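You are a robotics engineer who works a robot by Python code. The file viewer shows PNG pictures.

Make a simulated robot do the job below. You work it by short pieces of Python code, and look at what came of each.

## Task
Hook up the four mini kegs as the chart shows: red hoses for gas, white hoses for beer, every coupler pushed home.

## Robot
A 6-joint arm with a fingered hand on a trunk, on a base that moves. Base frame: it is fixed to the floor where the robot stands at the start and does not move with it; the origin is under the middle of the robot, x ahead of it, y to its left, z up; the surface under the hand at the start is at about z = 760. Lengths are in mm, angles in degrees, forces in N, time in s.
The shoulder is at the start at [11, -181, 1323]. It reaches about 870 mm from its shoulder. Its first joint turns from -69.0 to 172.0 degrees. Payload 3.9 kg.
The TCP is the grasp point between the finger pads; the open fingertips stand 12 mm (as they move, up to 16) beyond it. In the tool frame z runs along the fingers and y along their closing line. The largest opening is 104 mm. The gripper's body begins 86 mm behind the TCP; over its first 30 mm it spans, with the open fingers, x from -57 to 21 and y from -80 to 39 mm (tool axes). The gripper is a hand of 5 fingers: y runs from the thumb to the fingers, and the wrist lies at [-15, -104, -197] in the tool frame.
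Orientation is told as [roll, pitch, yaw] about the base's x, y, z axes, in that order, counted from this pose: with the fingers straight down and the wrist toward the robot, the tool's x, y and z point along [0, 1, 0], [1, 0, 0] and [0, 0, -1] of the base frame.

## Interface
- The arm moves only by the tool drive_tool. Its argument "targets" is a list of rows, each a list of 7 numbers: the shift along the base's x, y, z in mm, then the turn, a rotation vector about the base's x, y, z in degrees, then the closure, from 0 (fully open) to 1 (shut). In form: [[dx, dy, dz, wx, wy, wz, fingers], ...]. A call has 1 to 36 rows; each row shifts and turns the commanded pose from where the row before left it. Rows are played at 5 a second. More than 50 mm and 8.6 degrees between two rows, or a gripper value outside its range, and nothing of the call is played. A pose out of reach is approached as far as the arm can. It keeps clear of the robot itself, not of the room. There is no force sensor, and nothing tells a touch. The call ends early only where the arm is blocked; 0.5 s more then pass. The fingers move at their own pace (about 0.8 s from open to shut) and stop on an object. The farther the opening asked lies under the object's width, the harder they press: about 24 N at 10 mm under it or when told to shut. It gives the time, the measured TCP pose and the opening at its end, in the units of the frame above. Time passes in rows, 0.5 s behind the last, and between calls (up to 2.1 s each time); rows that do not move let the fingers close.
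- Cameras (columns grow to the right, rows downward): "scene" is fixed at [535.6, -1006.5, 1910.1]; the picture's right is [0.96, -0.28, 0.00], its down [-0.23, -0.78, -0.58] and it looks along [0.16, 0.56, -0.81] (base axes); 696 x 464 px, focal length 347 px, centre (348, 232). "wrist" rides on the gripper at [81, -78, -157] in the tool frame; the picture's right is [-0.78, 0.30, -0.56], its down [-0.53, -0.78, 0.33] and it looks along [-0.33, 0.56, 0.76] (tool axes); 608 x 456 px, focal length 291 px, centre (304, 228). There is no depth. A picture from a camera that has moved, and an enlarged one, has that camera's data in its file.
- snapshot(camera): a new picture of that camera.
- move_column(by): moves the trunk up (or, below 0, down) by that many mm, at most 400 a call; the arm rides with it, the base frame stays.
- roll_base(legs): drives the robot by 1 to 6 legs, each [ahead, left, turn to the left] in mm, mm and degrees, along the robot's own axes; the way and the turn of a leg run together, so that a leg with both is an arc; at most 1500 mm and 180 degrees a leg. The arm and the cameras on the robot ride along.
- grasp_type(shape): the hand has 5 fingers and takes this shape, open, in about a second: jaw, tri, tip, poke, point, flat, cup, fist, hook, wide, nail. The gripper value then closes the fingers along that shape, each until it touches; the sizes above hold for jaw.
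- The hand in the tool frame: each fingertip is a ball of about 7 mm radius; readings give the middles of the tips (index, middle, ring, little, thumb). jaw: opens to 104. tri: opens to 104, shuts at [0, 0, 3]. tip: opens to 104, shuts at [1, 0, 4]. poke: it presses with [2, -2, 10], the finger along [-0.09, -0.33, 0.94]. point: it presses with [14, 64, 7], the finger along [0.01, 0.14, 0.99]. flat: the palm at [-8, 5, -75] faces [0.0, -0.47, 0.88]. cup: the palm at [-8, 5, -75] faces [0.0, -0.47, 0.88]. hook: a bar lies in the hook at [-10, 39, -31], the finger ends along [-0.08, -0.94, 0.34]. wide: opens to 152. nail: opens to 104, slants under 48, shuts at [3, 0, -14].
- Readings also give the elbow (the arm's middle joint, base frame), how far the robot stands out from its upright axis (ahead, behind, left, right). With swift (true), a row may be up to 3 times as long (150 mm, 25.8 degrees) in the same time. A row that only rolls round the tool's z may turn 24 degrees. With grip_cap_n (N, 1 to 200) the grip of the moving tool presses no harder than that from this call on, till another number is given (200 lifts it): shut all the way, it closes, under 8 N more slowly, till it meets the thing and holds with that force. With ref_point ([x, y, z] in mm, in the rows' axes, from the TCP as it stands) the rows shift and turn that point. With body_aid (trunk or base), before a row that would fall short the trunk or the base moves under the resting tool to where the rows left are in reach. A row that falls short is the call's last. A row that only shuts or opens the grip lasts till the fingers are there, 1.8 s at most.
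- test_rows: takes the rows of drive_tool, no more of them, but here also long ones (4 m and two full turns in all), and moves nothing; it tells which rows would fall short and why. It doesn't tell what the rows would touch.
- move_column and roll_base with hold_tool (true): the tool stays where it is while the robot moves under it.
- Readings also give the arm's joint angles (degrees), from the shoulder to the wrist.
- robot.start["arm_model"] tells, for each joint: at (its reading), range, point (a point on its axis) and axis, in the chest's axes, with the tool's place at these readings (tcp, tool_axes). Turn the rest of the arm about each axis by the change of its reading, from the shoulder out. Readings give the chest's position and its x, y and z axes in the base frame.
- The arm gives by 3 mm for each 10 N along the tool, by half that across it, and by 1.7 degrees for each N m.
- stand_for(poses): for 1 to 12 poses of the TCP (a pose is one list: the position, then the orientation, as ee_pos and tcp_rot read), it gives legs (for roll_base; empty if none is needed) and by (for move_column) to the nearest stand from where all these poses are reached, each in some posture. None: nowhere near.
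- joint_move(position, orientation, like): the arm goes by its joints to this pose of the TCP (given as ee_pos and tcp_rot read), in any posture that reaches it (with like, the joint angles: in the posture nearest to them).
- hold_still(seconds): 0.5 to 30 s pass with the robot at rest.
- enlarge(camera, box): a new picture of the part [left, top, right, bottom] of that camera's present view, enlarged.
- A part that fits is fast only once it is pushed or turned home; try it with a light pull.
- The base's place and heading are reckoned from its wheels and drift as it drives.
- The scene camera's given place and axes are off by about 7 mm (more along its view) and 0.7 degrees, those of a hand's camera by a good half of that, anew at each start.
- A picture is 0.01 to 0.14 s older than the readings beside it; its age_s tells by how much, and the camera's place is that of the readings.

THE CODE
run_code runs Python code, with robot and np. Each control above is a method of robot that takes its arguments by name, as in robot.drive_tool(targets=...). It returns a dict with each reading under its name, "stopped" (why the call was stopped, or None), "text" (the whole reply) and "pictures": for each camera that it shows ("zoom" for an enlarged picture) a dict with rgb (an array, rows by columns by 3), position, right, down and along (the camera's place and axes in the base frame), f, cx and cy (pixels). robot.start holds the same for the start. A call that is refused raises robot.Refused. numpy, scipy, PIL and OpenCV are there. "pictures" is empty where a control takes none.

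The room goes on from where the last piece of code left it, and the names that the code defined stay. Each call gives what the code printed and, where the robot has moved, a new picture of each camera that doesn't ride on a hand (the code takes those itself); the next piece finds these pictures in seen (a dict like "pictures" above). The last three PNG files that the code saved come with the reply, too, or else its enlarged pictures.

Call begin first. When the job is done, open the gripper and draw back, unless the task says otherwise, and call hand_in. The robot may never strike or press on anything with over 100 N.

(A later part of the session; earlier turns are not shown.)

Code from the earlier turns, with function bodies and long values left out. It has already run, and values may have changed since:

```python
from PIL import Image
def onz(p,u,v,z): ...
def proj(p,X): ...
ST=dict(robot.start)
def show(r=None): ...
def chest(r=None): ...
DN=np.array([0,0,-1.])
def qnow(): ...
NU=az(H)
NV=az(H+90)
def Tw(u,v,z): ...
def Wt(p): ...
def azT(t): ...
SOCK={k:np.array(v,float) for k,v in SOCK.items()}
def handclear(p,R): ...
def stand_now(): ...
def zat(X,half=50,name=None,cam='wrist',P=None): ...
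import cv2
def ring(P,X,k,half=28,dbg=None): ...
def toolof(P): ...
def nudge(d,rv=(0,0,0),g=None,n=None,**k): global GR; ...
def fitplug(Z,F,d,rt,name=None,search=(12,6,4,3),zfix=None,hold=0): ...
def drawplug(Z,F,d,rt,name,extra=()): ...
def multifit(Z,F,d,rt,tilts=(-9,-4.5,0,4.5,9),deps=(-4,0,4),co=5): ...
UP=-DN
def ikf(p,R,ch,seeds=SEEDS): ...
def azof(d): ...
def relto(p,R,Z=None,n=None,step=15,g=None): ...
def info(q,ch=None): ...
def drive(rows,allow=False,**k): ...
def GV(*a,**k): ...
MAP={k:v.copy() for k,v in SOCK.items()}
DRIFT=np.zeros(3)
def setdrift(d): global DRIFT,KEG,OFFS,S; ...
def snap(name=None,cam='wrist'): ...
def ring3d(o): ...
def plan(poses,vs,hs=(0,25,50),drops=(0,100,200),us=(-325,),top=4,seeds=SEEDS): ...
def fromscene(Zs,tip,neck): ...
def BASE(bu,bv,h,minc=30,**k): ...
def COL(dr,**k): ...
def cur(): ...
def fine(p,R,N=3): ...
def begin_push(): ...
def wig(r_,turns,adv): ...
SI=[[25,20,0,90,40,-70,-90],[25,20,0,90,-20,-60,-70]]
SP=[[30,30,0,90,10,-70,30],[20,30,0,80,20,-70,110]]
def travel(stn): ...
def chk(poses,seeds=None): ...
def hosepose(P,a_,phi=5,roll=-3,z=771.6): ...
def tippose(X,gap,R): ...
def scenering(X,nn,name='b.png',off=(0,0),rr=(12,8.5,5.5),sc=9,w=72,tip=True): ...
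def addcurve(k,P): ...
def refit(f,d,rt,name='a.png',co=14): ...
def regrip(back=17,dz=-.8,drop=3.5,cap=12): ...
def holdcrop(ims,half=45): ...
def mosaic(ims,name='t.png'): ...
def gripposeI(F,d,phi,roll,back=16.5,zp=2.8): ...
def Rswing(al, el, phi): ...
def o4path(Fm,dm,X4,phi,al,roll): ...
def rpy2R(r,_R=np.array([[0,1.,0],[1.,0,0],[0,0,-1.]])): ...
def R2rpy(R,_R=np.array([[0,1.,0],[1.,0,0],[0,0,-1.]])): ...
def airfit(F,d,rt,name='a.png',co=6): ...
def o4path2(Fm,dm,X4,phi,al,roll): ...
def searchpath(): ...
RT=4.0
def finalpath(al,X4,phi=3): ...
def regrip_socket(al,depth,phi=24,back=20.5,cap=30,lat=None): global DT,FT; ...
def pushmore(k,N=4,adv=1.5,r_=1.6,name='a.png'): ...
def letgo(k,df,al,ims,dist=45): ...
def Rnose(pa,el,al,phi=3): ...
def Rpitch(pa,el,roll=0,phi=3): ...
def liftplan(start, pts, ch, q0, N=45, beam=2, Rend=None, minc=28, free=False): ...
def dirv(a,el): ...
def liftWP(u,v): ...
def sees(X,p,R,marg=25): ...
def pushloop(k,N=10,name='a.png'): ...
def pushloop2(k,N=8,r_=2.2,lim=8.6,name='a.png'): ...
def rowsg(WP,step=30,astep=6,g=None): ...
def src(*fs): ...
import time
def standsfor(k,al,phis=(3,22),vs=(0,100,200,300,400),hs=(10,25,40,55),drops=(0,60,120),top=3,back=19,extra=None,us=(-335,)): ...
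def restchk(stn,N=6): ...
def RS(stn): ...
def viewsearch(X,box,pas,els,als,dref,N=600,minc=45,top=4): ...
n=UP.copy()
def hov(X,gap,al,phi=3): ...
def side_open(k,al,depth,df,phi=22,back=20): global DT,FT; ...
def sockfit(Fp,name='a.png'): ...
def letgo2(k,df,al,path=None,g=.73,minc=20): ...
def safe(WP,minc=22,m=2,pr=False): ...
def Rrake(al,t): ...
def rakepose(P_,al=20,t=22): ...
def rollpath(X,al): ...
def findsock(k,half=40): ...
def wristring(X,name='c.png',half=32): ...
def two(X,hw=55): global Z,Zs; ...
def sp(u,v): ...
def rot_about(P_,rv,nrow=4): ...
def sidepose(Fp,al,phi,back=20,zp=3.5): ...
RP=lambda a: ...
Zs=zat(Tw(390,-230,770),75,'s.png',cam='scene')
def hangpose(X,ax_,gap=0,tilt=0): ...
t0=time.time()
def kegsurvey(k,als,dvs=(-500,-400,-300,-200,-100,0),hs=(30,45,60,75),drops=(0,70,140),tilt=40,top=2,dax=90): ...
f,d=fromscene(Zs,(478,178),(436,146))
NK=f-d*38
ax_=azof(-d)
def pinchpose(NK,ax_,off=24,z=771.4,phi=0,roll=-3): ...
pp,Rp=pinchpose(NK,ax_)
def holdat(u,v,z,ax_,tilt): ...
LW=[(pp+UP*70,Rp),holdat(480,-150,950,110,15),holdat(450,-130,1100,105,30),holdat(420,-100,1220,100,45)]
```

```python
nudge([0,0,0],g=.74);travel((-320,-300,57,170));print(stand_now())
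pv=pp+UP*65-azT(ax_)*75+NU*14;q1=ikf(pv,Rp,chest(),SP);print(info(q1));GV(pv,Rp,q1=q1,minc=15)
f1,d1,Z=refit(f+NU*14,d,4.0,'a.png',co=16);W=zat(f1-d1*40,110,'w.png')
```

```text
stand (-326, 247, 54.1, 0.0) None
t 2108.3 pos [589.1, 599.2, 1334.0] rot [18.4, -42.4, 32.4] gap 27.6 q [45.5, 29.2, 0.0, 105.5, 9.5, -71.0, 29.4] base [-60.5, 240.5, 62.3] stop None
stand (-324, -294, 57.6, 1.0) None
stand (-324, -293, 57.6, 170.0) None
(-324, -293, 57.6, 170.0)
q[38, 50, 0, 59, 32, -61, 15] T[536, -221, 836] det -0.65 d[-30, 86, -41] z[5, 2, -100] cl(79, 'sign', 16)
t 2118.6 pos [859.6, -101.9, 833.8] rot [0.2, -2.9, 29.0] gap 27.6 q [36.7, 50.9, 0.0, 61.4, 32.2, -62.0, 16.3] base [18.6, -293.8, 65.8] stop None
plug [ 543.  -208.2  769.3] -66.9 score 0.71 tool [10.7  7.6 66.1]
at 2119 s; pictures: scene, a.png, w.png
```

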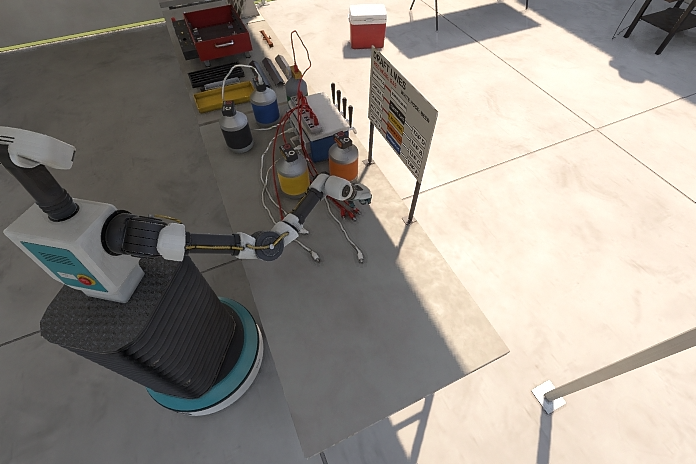

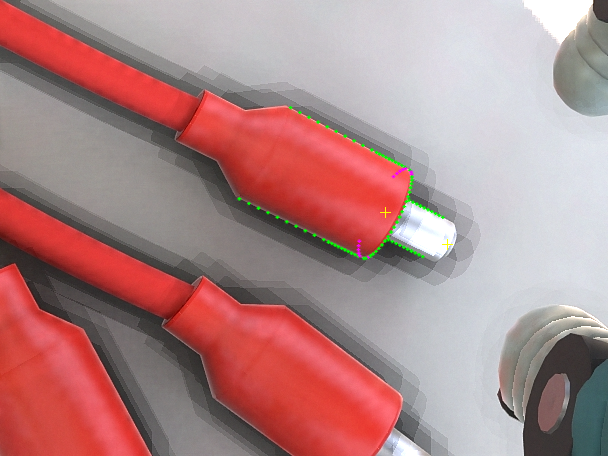

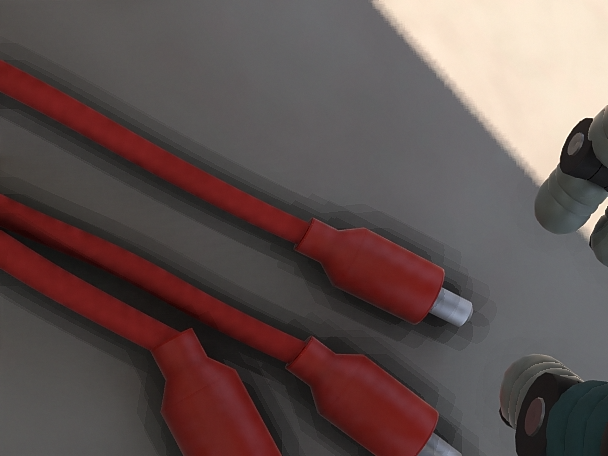

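```python
setdrift(DRIFT+(f1-f)*[1,1,0])
hp=[onz(W,u,v,z) for u,v,z in ((305,234,769),(215,190,767.5),(100,130,766),(0,75,765))];print([Wt(h).round(1) for h in hp])
NK=f1-d1*38;print(Wt(NK),np.linalg.norm(hp[0]-f1));ax_=azof(hp[2]-hp[0]);print(ax_)
h4=[onz(W,u,v,765) for u,v in ((290,350),(200,305),(100,255))];print([Wt(h).round(1) for h in h4])
pp,Rp=pinchpose(hp[0],ax_,off=24)
nudge([0,0,0],g=.82,n=3);print(ST['finger_gap'],ST['fingertips'])
relto(pp+UP*22+Rp[:,1]*1.5,Rp,W,step=20);relto(pp+UP*8+Rp[:,1]*1.5,Rp,step=8);Z=zat(pp,70,'w.png');print(toolof(Z)[0]-pp)
```

```text
[array([ 527.8, -172.1,  769. ]), array([ 517.9, -148.3,  767.5]), array([ 506.8, -119.4,  766. ]), array([498.3, -95.7, 765. ])]
[ 528.  -173.3  769.3] 39.15969254162778
111.7
[array([ 505.8, -193.2,  765. ]), array([ 496.9, -169.5,  765. ]), array([ 487.8, -145.3,  765. ])]
18.4 [[7.5, 15.7, 4.0], [-8.8, 15.8, 4.2], [-25.7, -7.2, -55.2], [-35.7, -8.1, -61.1], [0.6, -17.0, 2.9]]
[ 2.7 -0.1  7.8]
at 2123 s; pictures: scene, w.png
```

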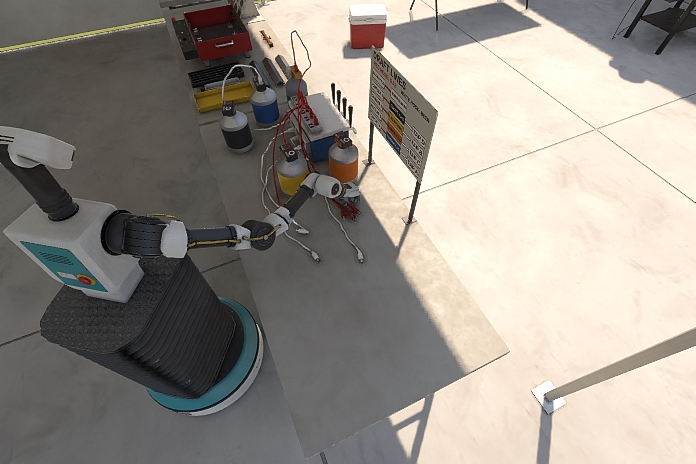

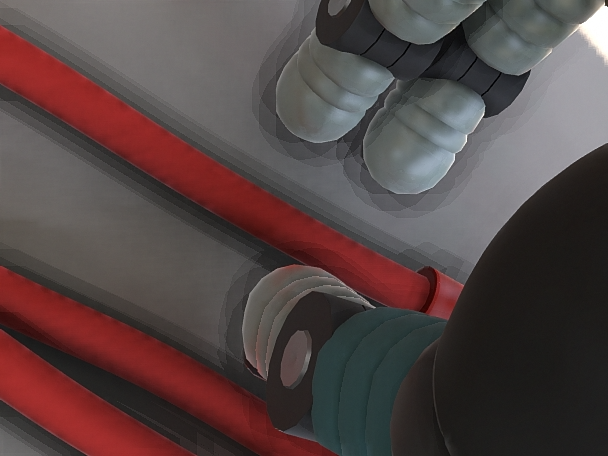

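```python
p,R=toolof(Z);hq=[onz(Z,u,v,z) for u,v,z in ((428,291,769),(300,235,767.7),(150,150,766.5))];print([(R.T@(h-p)).round(1) for h in hq])
yoff=np.mean([(R.T@(h-p))[1] for h in hq[:2]])
tgt=p+R[:,1]*(yoff+.3);tgt[2]=771.0;fine(tgt,Rp,N=2);print(cur()[0][2])
nudge([0,0,0],g=1.,grip_cap_n=14);print(ST['finger_gap'],ST['fingertips'])
for i in range(3): nudge([0,0,1.5],n=2);print(ST['finger_gap'],end=' ')
nudge([0,0,0],g=1.,grip_cap_n=20,n=2);print(ST['finger_gap'],ST['fingertips']);Z=zat(cur()[0],55,'w.png')
```

```text
[array([-23.9,   0.6,  10.1]), array([-0.2, -1.6, 11.5]), array([26.5, -1.3, 12.8])]
  fine [ 0.6 -0.1 -8.9] [-0.1 -0.4 -0.1]
773.3
0.0 [[10.2, 2.8, 3.8], [-9.5, 4.8, 5.7], [-24.3, -7.5, -57.9], [-35.9, -7.8, -64.4], [0.3, -12.4, 4.0]]
0.0 0.0 0.0 0.0 [[11.3, 2.2, 4.4], [-9.1, 3.6, 4.9], [-25.4, -3.5, -66.2], [-36.9, -5.0, -70.4], [-0.2, -12.3, 4.7]]
at 2129 s; pictures: scene, w.png
```

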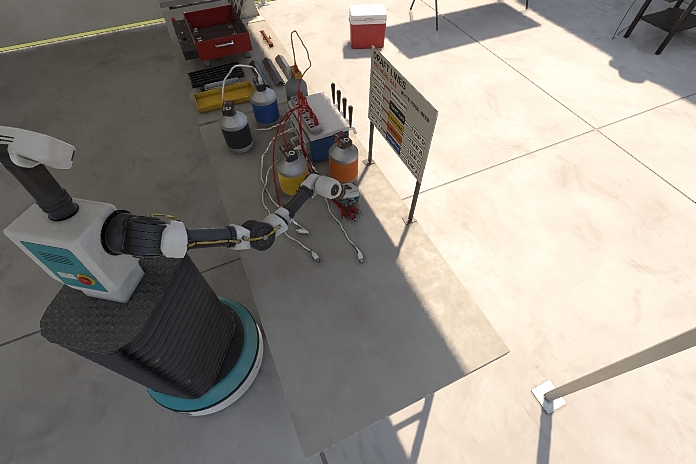

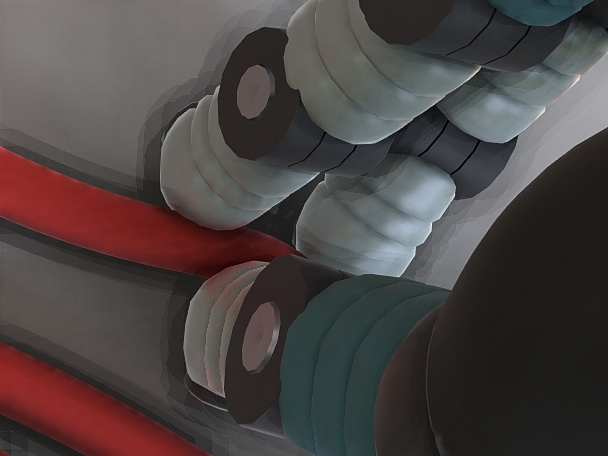

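```python
nudge([0,0,25],n=5);Z=zat(cur()[0],70,'a.png');print(ST['fingertips'])
nudge([0,0,45],n=5);print(ST['fingertips']);Z=zat(cur()[0],80,'w.png');Zs=zat(cur()[0],58,'s.png',cam='scene')
```

```text
[[11.3, 2.2, 4.4], [-9.1, 3.6, 4.9], [-25.4, -3.5, -66.2], [-36.9, -5.0, -70.4], [-0.2, -12.3, 4.7]]
[[11.3, 2.2, 4.4], [-9.1, 3.6, 4.9], [-25.4, -3.5, -66.2], [-36.9, -5.0, -70.4], [-0.2, -12.3, 4.7]]
at 2132 s; pictures: scene, a.png, w.png, s.png
```

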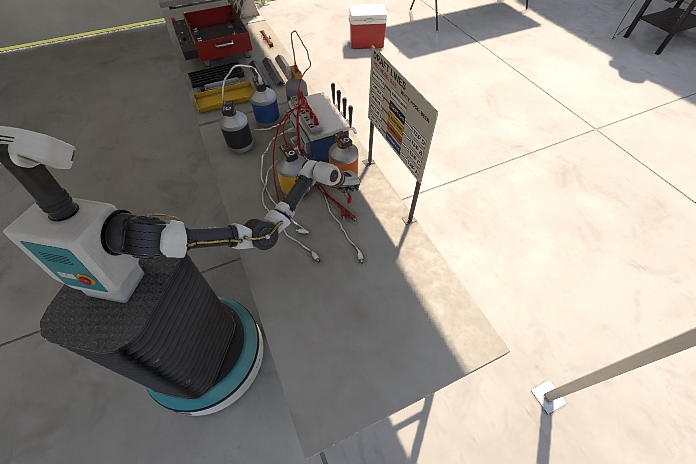

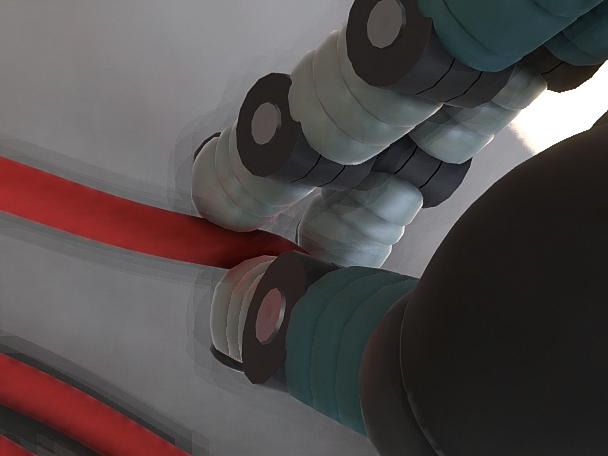

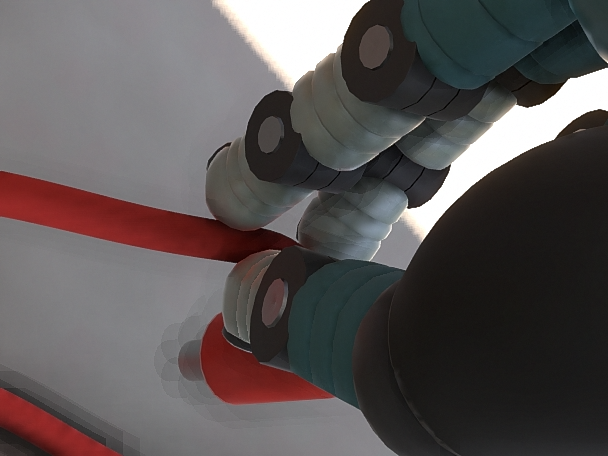

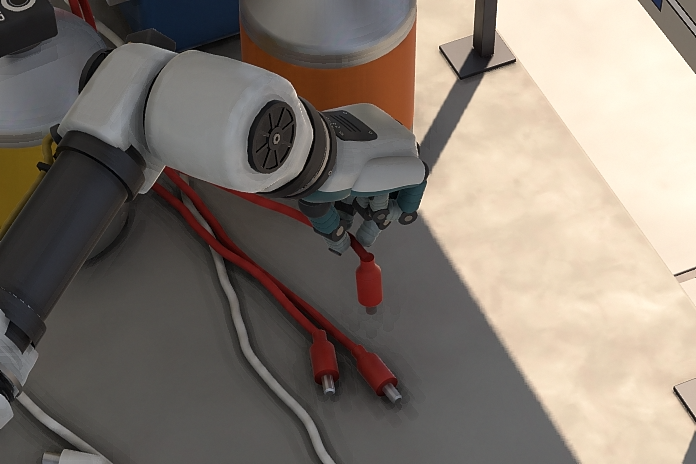

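```python
ims=[]
for i in range(3):
    nudge([0,0,0],n=1);Z=zat(cur()[0]+cur()[1]@[-24,-8,45],45);ims.append(cv2.resize(np.asarray(Z['rgb']).astype(np.uint8),(456,342)))
mosaic(ims,'a.png')
k='sG';X=MAP[k]+NU*10+NV*28
for al,ax_,tl in ((0,50,15),(20,60,15),(0,70,20),(-20,40,15)):
    sp_=sidepose(X+n*5,al,23);hp=hangpose(X,ax_,0,tl);print(al,ax_,tl)
    o=plan([sp_,(sp_[0]-azT(al)*40+UP*20,sp_[1]),hp,(hp[0]+UP*120-NV*150+NU*60,Rrake(ax_-70,25))],(100,200,300,400,500),hs=(20,35,50,65),drops=(0,70),us=(-420,-520,-620),seeds=SI[:1]+SP[:1],top=3)
```

```text
0 50 15
   (16.8, 17, (160, 'kegs', 16), (-520, 200, 65, 0), [[0, 37, 96, -14, -36, -21], [-3, 36, 105, -15, -44, -21], [53, 18, 42, -41, -95, 86], [26, 48, 88, -14, -96, 65]])
   (16.6, 17, (161, 'kegs', 17), (-620, 500, 35, 70), [[19, 45, 91, 51, -36, -81], [10, 51, 102, 44, -34, -66], [62, 14, 43, -39, -79, 63], [63, 35, 55, -14, -65, 32]])
   (11.0, 11, (163, 'kegs', 17), (-520, 500, 35, 0), [[-4, 43, 104, 31, -25, -62], [-13, 48, 113, 16, -24, -43], [38, 10, 72, -39, -89, 63], [30, 42, 89, -5, -78, 46]])
20 60 15
   (19.1, 19, (150, 'kegs', 17), (-620, 500, 35, 70), [[27, 52, 77, 96, -49, -123], [13, 64, 90, 105, -38, -117], [57, 16, 54, -32, -78, 53], [59, 39, 62, 0, -65, 23]])
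   (17.7, 18, (150, 'kegs', 17), (-620, 500, 35, 0), [[27, 46, 65, 98, -50, -137], [14, 55, 81, 103, -41, -128], [52, 15, 45, -34, -69, 60], [50, 38, 59, -1, -56, 28]])
   (9.0, 9, (153, 'kegs', 17), (-520, 300, 50, 0), [[0, 44, 102, 47, -26, -78], [-10, 50, 111, 33, -22, -58], [44, 9, 62, -43, -89, 69], [28, 41, 95, -10, -85, 50]])
0 70 20
   (21.6, 22, (161, 'kegs', 17), (-620, 500, 35, 70), [[19, 45, 91, 51, -36, -81], [10, 51, 102, 44, -34, -66], [49, 17, 66, -27, -73, 45], [56, 43, 66, 14, -64, 14]])
   (18.9, 19, (163, 'kegs', 17), (-620, 300, 50, 70), [[22, 36, 89, 21, -39, -60], [17, 38, 100, 16, -44, -52], [57, 16, 49, -39, -75, 60], [51, 43, 72, 0, -71, 30]])
   (17.9, 18, (160, 'kegs', 17), (-620, 500, 35, 0), [[18, 39, 82, 56, -31, -94], [9, 42, 94, 46, -30, -78], [44, 16, 58, -31, -63, 52], [47, 42, 63, 13, -55, 18]])
-20 40 15
   (11.7, 12, (173, 'hw1', 15), (-520, 400, 50, 0), [[-4, 34, 102, -22, -44, -15], [-5, 30, 111, -23, -51, -20], [41, 18, 64, -39, -101, 79], [23, 51, 92, -9, -94, 66]])
   (11.0, 11, (166, 'hw1', 15), (-520, 500, 35, 70), [[6, 33, 112, -1, -49, -40], [4, 30, 121, -3, -56, -41], [49, 10, 70, -44, -100, 63], [46, 37, 85, -16, -88, 42]])
   (9.7, 10, (169, 'hw1', 15), (-520, 500, 35, 0), [[3, 27, 102, -7, -37, -40], [0, 24, 111, -9, -44, -41], [43, 9, 63, -44, -93, 72], [36, 36, 83, -17, -82, 49]])
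at 2137 s; pictures: scene, a.png
```

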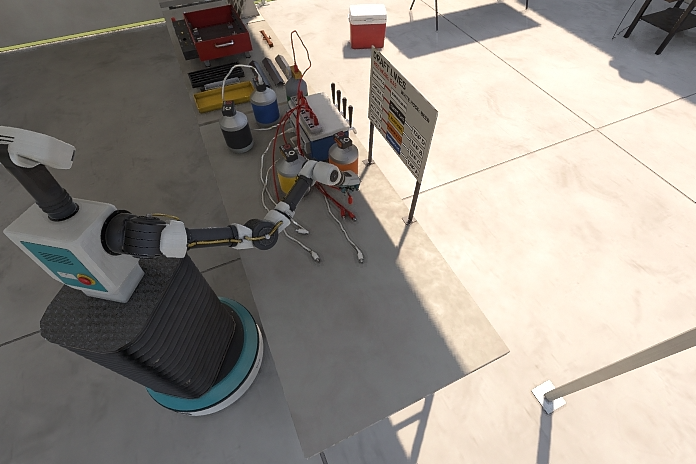

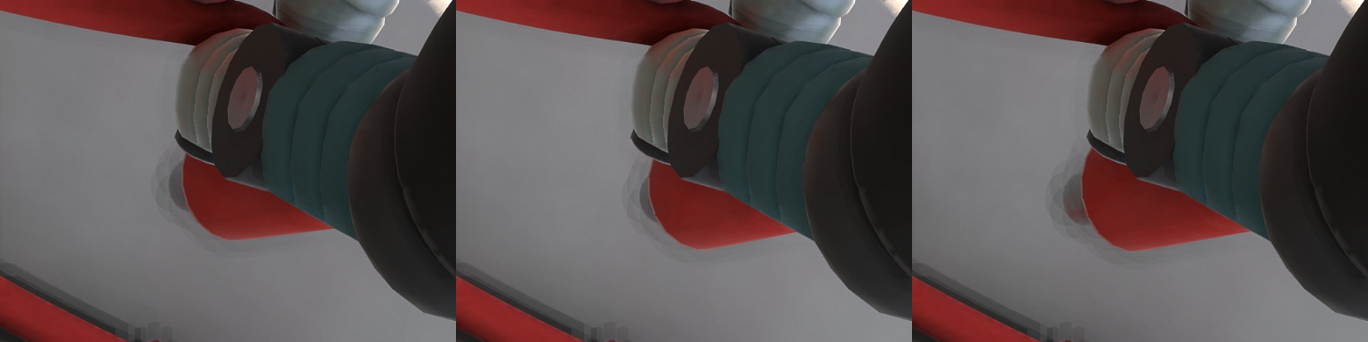

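```python
LW=[holdat(510,-150,950,110,10),holdat(490,-145,1100,105,25)]
safe(LW);drive(rowsg(LW,step=35));COL(50,hold_tool=True)
LW=[holdat(475,-140,1200,100,35),holdat(465,-130,1290,95,45)];safe(LW);drive(rowsg(LW,step=35));show();print(ST['fingertips'])
Z=zat(cur()[0],90,'w.png');Zs=zat(Tw(450,100,1050),110,'s.png',cam='scene')
```

```text
path: arm (125, 'kegl', 15) hand (79, 'kega', 15) score 30
stand (-324, -293, 57.6, 50.0) None
path: arm (243, 'kegl', 15) hand (186, 'sign', 14) score 38
t 2145.9 pos [777.3, -20.0, 1291.4] rot [-0.2, -45.0, 13.1] gap 0.0 q [49.7, 34.0, 0.0, 91.8, -21.5, -74.6, 32.6] base [18.6, -293.8, 65.8] stop None
[[11.3, 2.2, 4.4], [-9.1, 3.6, 4.9], [-25.4, -3.5, -66.2], [-36.9, -5.0, -70.4], [-0.2, -12.3, 4.7]]
at 2147 s; pictures: scene, w.png, s.png
```

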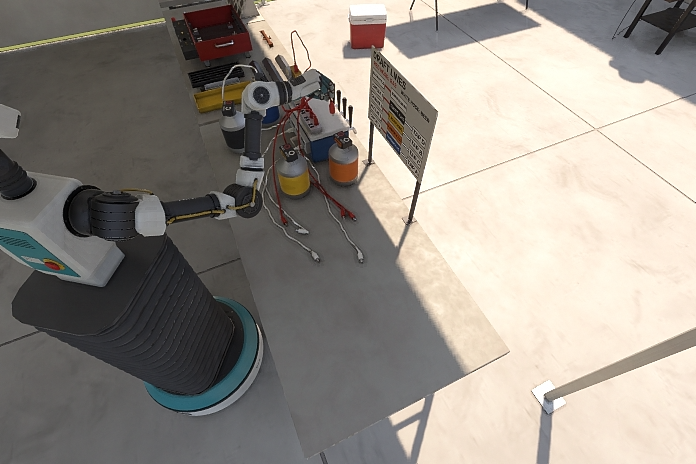

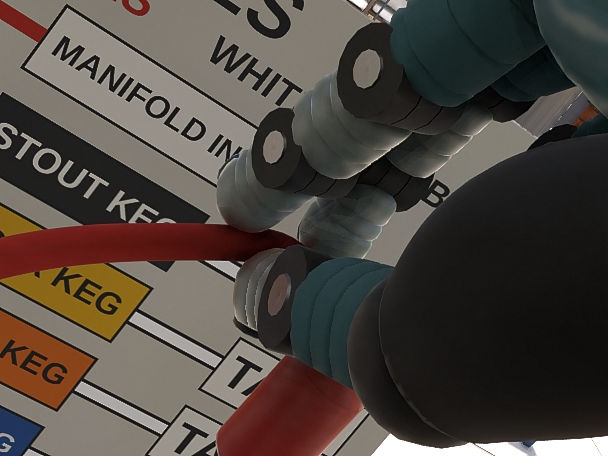

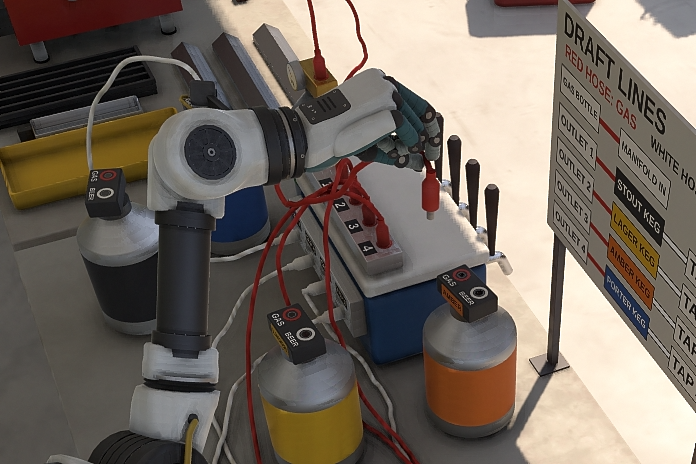

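```python
BASE(-470,10,57.6);Zs=zat(Tw(350,200,1050),110,'a.png',cam='scene');BASE(-580,300,50);setdrift(NU*14+NV*28);print(ST['fingertips'],Wt(cur()[0]))
Zs=zat(Tw(300,300,1050),110,'s.png',cam='scene');W=snap('w.png')
```

```text
stand (-469, 19, 57.6, 53.0) None
stand (-584, 307, 49.9, 53.0) None
[[11.3, 2.2, 4.4], [-9.1, 3.6, 4.9], [-25.4, -3.5, -66.2], [-36.9, -5.0, -70.4], [-0.2, -12.3, 4.7]] [ 216.2  362.2 1291. ]
at 2156 s; pictures: scene, a.png, s.png, w.png
```

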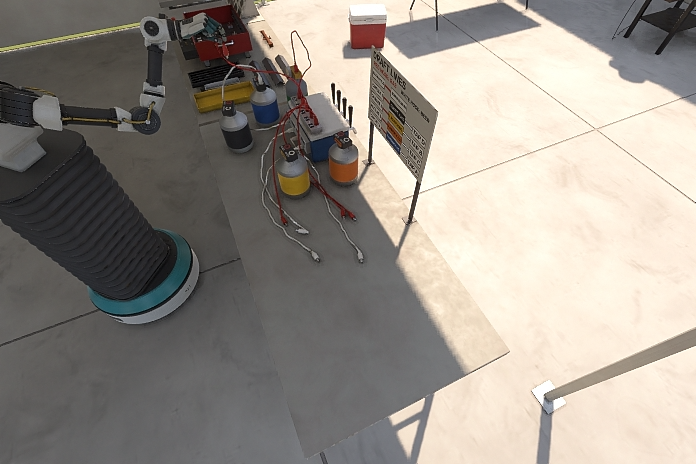

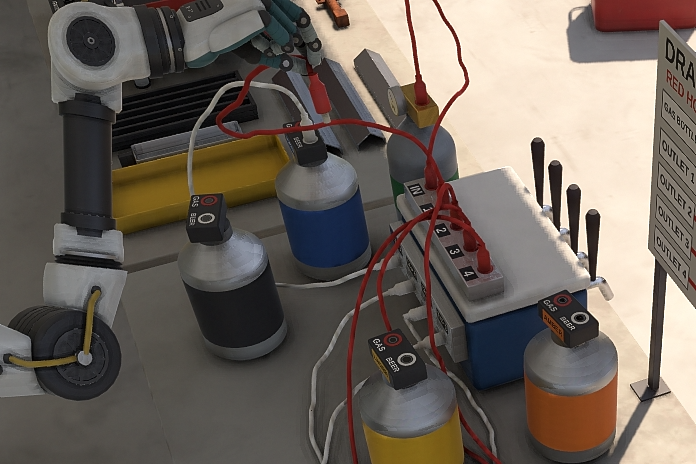

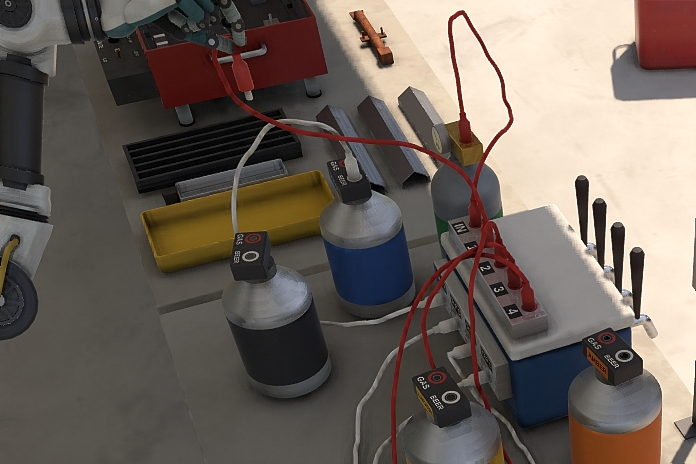

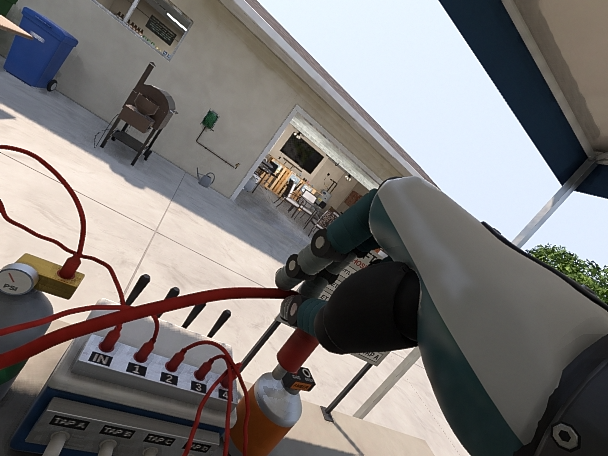

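```python
X=SOCK['sG'];print(Wt(X))
for ax_,tl in ((70,20),(55,20),(45,25),(35,30),(25,35)):
    hp=hangpose(X,ax_,0,tl);print(ax_,tl);chk([(hp[0]+UP*130-NV*60,hp[1]),(hp[0]+UP*50,hp[1]),hp])
```

```text
[189.2 440.7 986.6]
70 20
   (array([ 57.,  22.,   0.,  72., -32., -92.,  44.]), 21, (244, 'kegs', 9), [(193, 'kegs', 8), (209, 'hw1', 8)])
   (array([ 54.,  15.,   0.,  61., -39., -83.,  54.]), 17, (226, 'kegs', 15), [(116, 'kegs', 8), (123, 'hw1', 9)])
   (array([ 50.,  14.,   0.,  59., -39., -78.,  59.]), 17, (189, 'kegs', 15), [(67, 'kegs', 8), (108, 'hw1', 15)])
55 20
   (array([ 64.,  19.,   0.,  56., -44., -94.,  56.]), 19, (251, 'kegs', 9), [(193, 'kegs', 8), (197, 'hw1', 8)])
   (array([ 63.,  13.,   0.,  42., -48., -86.,  70.]), 14, (207, 'hw1', 15), [(115, 'kegs', 8), (126, 'hw1', 9)])
   (array([ 60.,  12.,   0.,  40., -48., -83.,  75.]), 14, (177, 'hw1', 15), [(66, 'kegs', 8), (111, 'hw1', 15)])
45 25
   (array([ 68.,  17.,   0.,  45., -54., -94.,  67.]), 19, (232, 'hw1', 15), [(188, 'hw1', 8), (189, 'kegs', 8)])
   (array([ 71.,  11.,   0.,  22., -58., -87.,  85.]), -3, (188, 'hw1', 15), [(112, 'kegs', 8), (119, 'hw1', 8)])
   (array([ 70.,  11.,   0.,  16., -58., -83.,  92.]), -9, (160, 'hw1', 15), [(63, 'kegs', 8), (101, 'hw1', 7)])
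35 30
   (array([ 75.,  15.,   0.,  25., -63., -95.,  81.]), 0, (205, 'hw1', 15), [(179, 'hw1', 8), (185, 'kegs', 8)])
   None
25 35
   None
at 2156 s; pictures: none, as the robot has not moved
```

```python
hp=hangpose(X,38,0,22);sp_=sidepose(X+n*5,0,23)
o=plan([cur(),(hp[0]+UP*130-NV*60,hp[1]),hp,sp_,(sp_[0]-azT(0)*40+UP*20,sp_[1])],(300,350,400,450,500),hs=(35,42,50,58),drops=(20,60),us=(-480,-520,-560),seeds=[qnow()]+SI[:1],top=4)
```

```text
(9.9, 10, (142, 'hw1', 15), (-560, 500, 35, 20), [[34, 47, 102, -1, -67, 39], [57, 17, 61, -47, -95, 60], [52, 10, 47, -52, -86, 78], [5, 44, 98, 41, -29, -72], [-4, 49, 108, 30, -27, -55]])
   (9.4, 9, (143, 'kegs', 16), (-560, 350, 50, 60), [[40, 48, 104, -10, -81, 40], [64, 20, 55, -51, -104, 64], [60, 14, 39, -52, -95, 84], [2, 48, 103, 12, -34, -37], [-5, 53, 113, 5, -38, -24]])
   (9.4, 9, (140, 'hw1', 15), (-560, 500, 35, 60), [[42, 47, 102, 2, -72, 33], [62, 17, 62, -47, -97, 56], [54, 10, 52, -51, -90, 73], [5, 49, 103, 40, -31, -64], [-5, 57, 112, 27, -27, -44]])
   (8.7, 9, (144, 'hw1', 15), (-560, 400, 42, 60), [[45, 39, 102, -11, -77, 32], [65, 15, 55, -52, -100, 62], [60, 9, 41, -54, -92, 81], [9, 41, 103, 24, -37, -57], [2, 44, 113, 18, -40, -46]])
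at 2156 s; pictures: none, as the robot has not moved
```

```python
BASE(-555,370,49,hold_tool=True)
hp=hangpose(X,42,0,22);WP=[(hp[0]+UP*220-NV*90,Rrake(55-90,35)),(hp[0]+UP*120-NV*70,hp[1]),(hp[0]+UP*55-NV*25,hp[1])];safe(WP);drive(rowsg(WP,step=25,astep=5));show()
Zs=zat(Tw(300,350,1020),90,'s.png',cam='scene');W=snap('w.png')
```

```text
stand (-555, 371, 49.2, 53.0) None
path: arm (204, 'kegs', 13) hand (117, 'kegs', 8) score 10
t 2165.1 pos [440.4, 499.6, 1096.2] rot [-0.3, -22.2, -39.9] gap 0.0 q [54.6, 17.2, 0.0, 58.0, -49.5, -99.2, 69.2] base [-304.5, 331.4, 57.4] stop None
at 2166 s; pictures: scene, s.png, w.png
```

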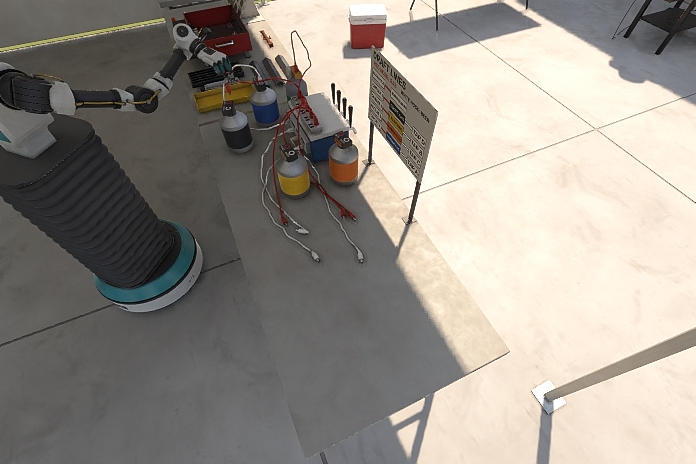

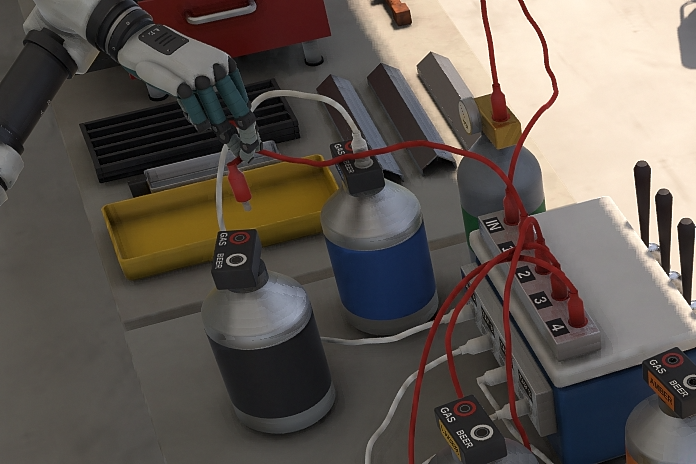

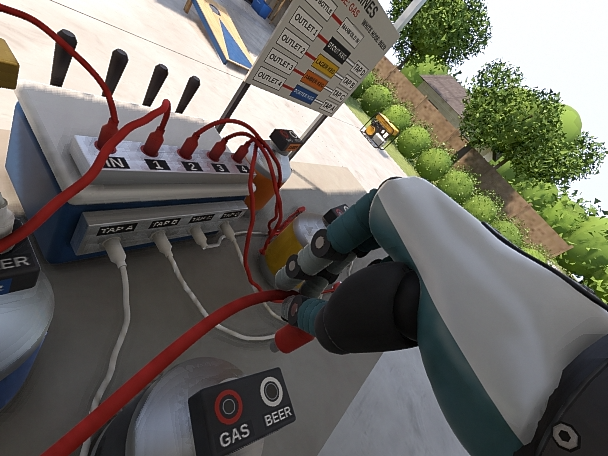

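```python
XS=findsock('sG')
def hangfit(N=5,guess=None,name='a.png',wait=True):
    res=[];ims=[]
    for i in range(N):
        if i and wait: nudge([0,0,0],n=1)
        p,R=cur();F0=guess if guess is not None else p+R@np.array([-22,-10,10.])+DN*38
        Z=zat(F0,50);out=multifit(Z,F0,DN,RT,co=10,tilts=(-5,0,5),deps=(0,));F_,d_,q=out[0];p,R=toolof(Z)
        print(round(q,2),'F tool',R.T@(F_-p),'neck tool',R.T@(F_-d_*39-p),'d',Wt(d_+NU*300.7).round(2));drawplug(Z,F_,d_,RT,'t.png');ims.append(np.asarray(Image.open('t.png').resize((400,300))));res.append((q,R.T@(F_-p),d_))
    mosaic(ims,name);return res
res=hangfit(3)
```

```text
socket sG [403.2 503.9 987.1] vs map [-19.3  -1.7   0.5] z-based [-19.3  -2.    0. ] inl 0.76 elev 59
z-based [169.8 441.4 986.6] size [169.8 441.3 986.6] best [169.8 441.4 986.6] inl 1.0
0.63 F tool [-24.9 -22.2  43.5] neck tool [-24.5  -7.5   7.3] d [-0. -0. -1.]
0.64 F tool [-24.6 -22.5  43.3] neck tool [-24.6  -7.5   7.3] d [-0.  0. -1.]
0.65 F tool [-24.6 -22.3  43.5] neck tool [-24.8  -7.3   7.5] d [-0.  0. -1.]
at 2172 s; pictures: scene, c.png, t.png, a.png
```

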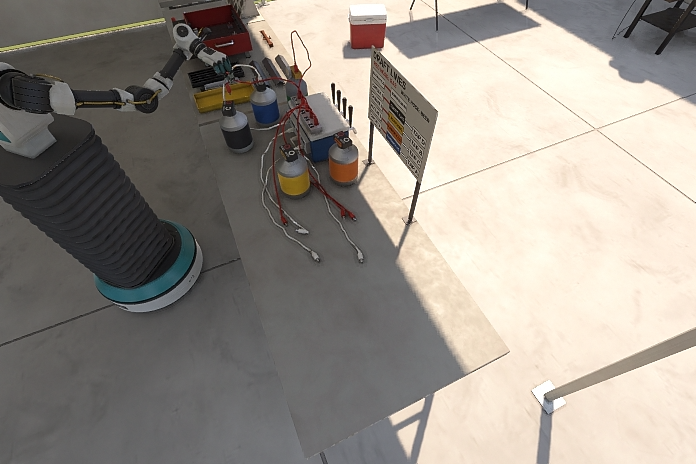

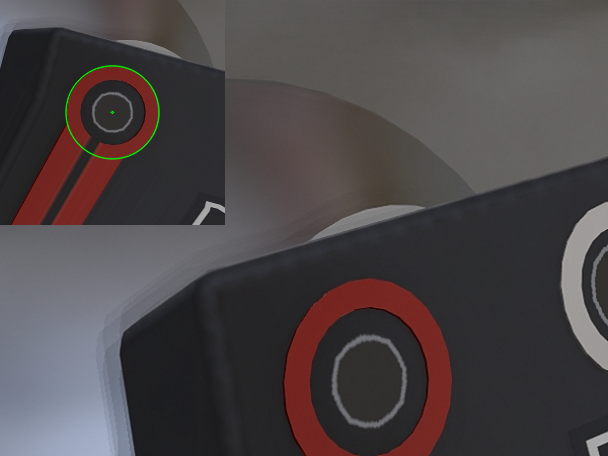

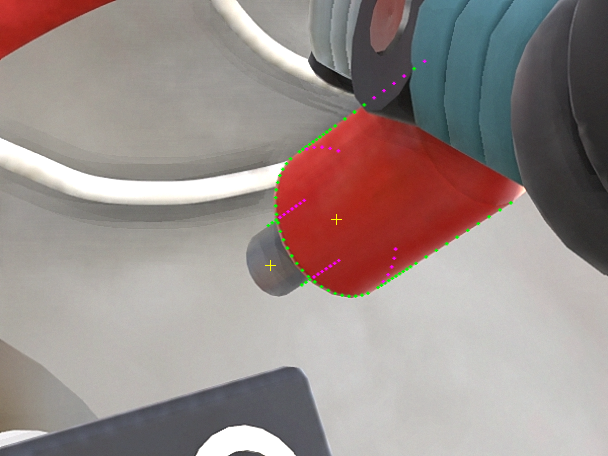

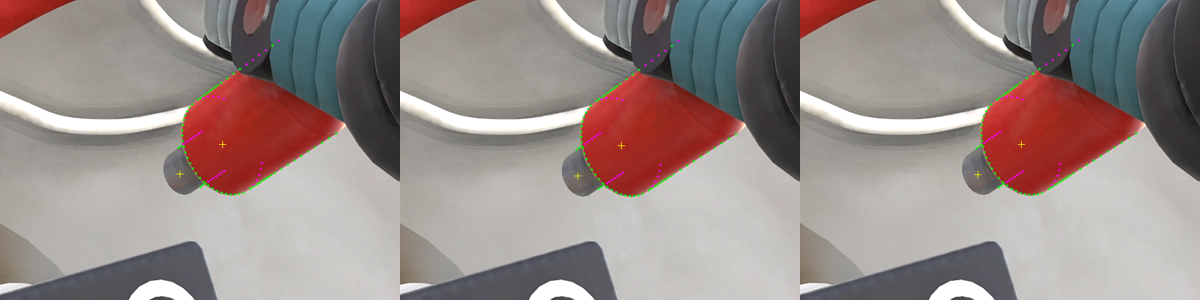

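```python
p,R=cur();FT=np.mean([r[1] for r in res],0);DT=R.T@DN;Rh=R.copy()
pt,_=tippose(XS,4,Rh);safe([(pt+UP*12,Rh),(pt,Rh)])
relto(pt+UP*14,Rh,step=8);relto(pt+UP*3,Rh,step=4);fine(pt,Rh,N=3);nudge([0,0,0],n=8)
Z=wristring(XS,'a.png',half=45);Zs=scenering(XS,n,'b.png')
o_=ring(Z,XS,'sG');print(None if o_ is None else (Wt(ring3d(o_)),o_['inl']))
```

```text
path: arm (182, 'kegs', 13) hand (76, 'kegs', 8) score 14
  fine [-1.4  0.1 -1.9] [-0.4  0.1 -0.1]
px/mm u [-4.4 -8.1] v [-5.8  3.9] z [ 5.1 -3.4]
px per mm: u [11.8 -3.1] v [-2.8 -6.5] z [ -3.5 -10.7]
(array([169.7, 441.4, 987.8]), np.float64(0.8111111111111111))
at 2181 s; pictures: scene, a.png, b.png
```

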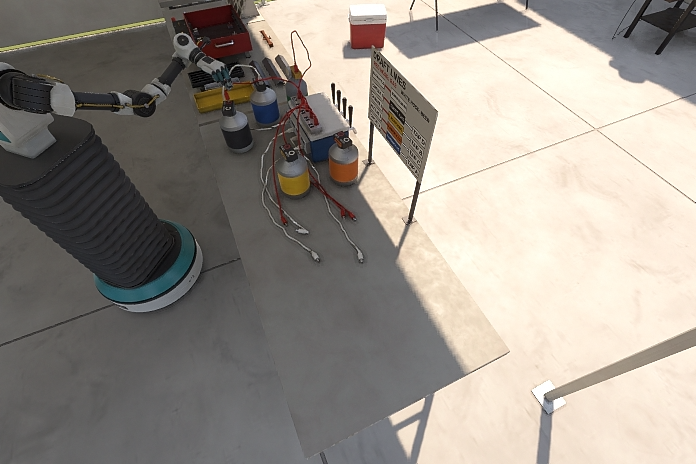

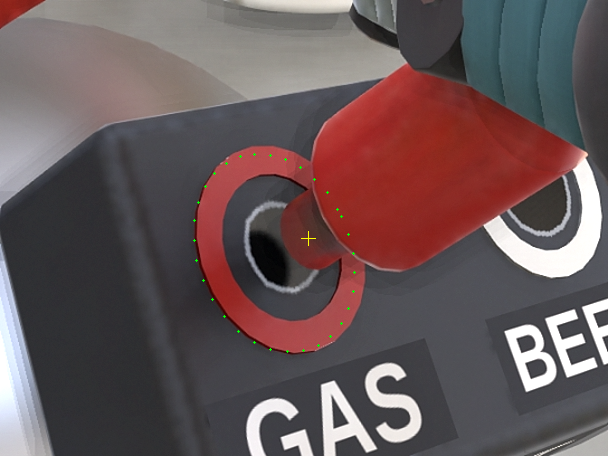

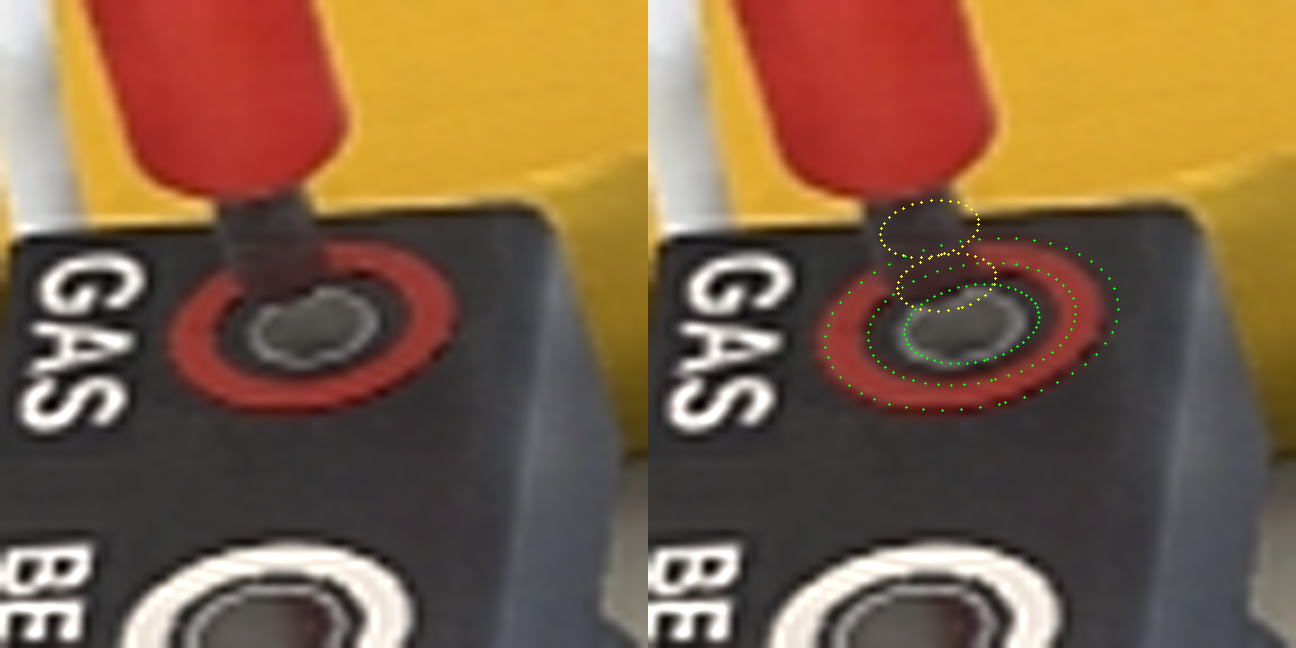

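```python
nudge(NU*1.0,n=2);nudge([0,0,0],n=3);ims=[]
def hcrop(ims):
    Z=zat(XS+n*8,45);im=np.asarray(Z['rgb']).astype(np.float32);im=np.clip(im*min(2.5,240/np.percentile(im,96)),0,255).astype(np.uint8);ims.append(cv2.resize(im,(456,342),interpolation=cv2.INTER_AREA))
for dz in (4,4,4):
    nudge(-n*dz,n=4);hcrop(ims)
mosaic(ims,'a.png');Zs=scenering(XS,n,'b.png',sc=5,w=130,tip=False)
```

```text
px per mm: u [ 6.6 -1.6] v [-1.5 -3.6] z [-1.9 -5.9]
at 2186 s; pictures: scene, a.png, b.png
```

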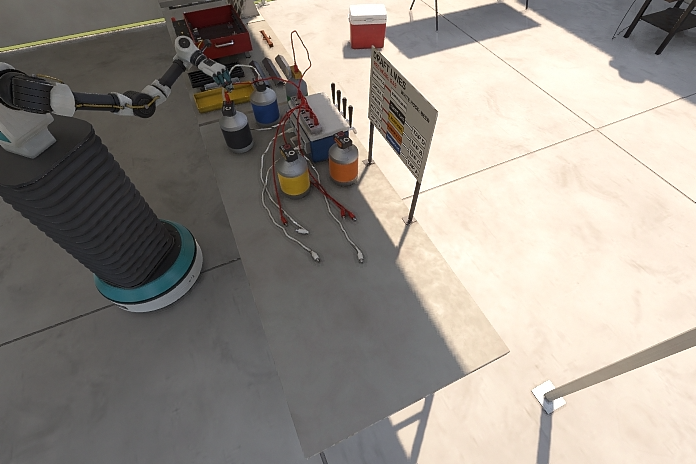

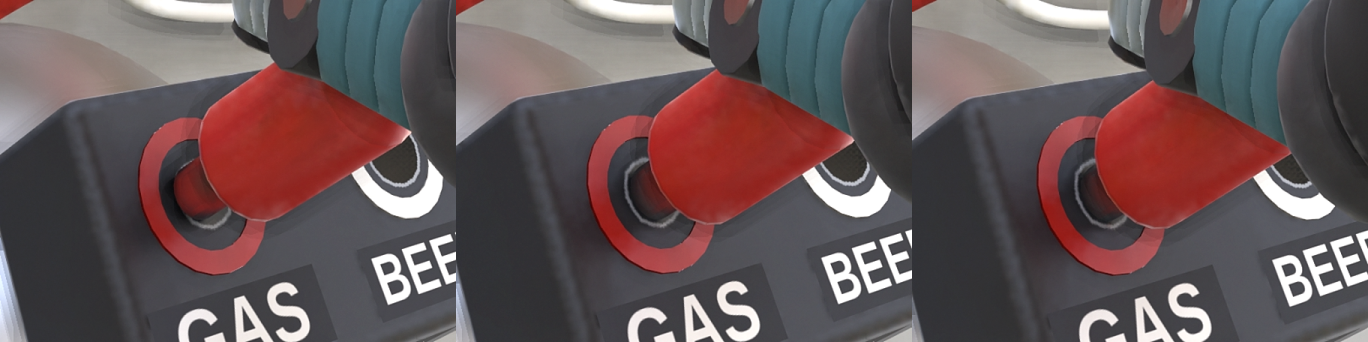

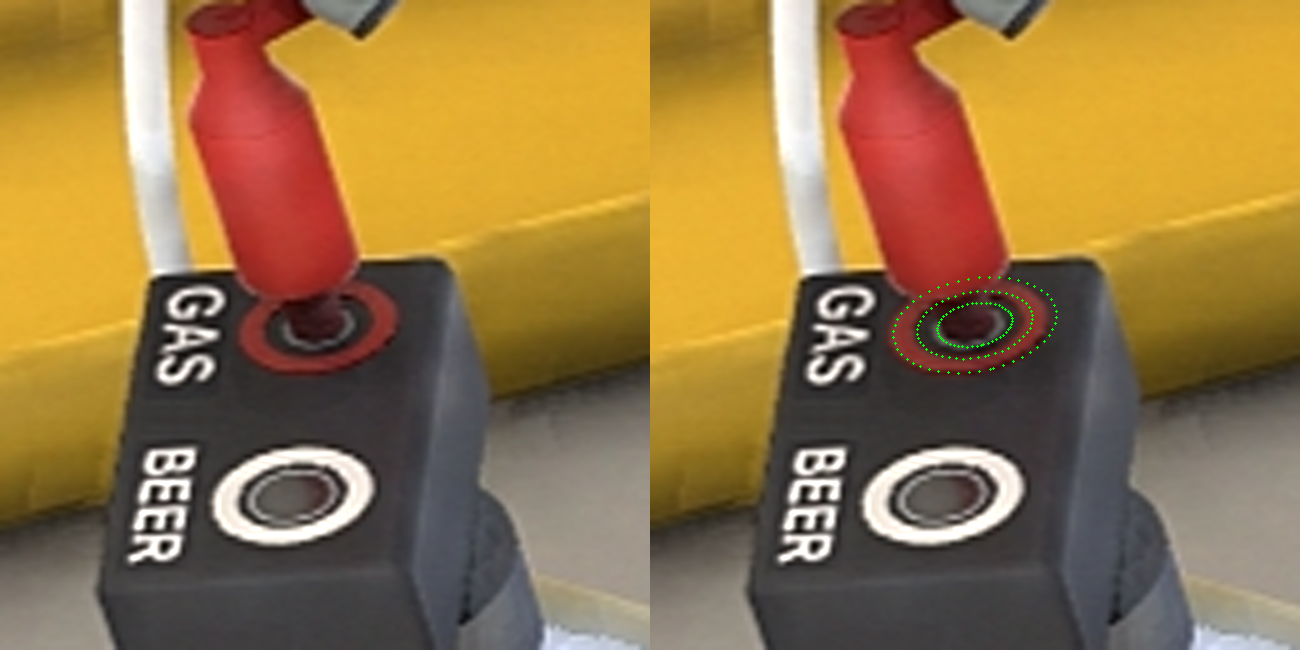

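```python
begin_push();ims=[]
def depthfit(Fg,name=None):
    Z=zat(Fg,50);best=max((fitplug(Z,Fg+n*h,DN,RT,search=(7,4,2.5),hold=2) for h in (-3,-1,1,3)),key=lambda o:o[2]);F_,d_,q=best
    o_=ring(Z,XS,KNOW);c=XS if o_ is None or o_['inl']<.4 else onz(Z,*o_['uv'],XS[2])
    # face height over the socket along the image direction of the vertical
    a=np.array(proj(Z,c));e=np.array(proj(Z,c+n*10))-a;h=10*(np.array(proj(Z,F_))-a)@e/(e@e)
    print(f'  face {h:.1f} over ring, tilt',Wt(d_+NU*300.7).round(2),'score',round(q,2));return h
KNOW='sG'
for i in range(3):
    wig(2.5,1,1.5);h=depthfit(XS+n*8);hcrop(ims)
mosaic(ims,'a.png');Zs=scenering(XS,n,'b.png',sc=5,w=130,tip=False)
```

```text
face 4.6 over ring, tilt [ 0.   0.1 -1. ] score 0.37
  face 9.0 over ring, tilt [-0. -0. -1.] score 0.54
  face 8.0 over ring, tilt [ 0.  -0.1 -1. ] score 0.56
px per mm: u [ 6.6 -1.6] v [-1.5 -3.6] z [-1.9 -5.9]
at 2193 s; pictures: scene, a.png, b.png
```

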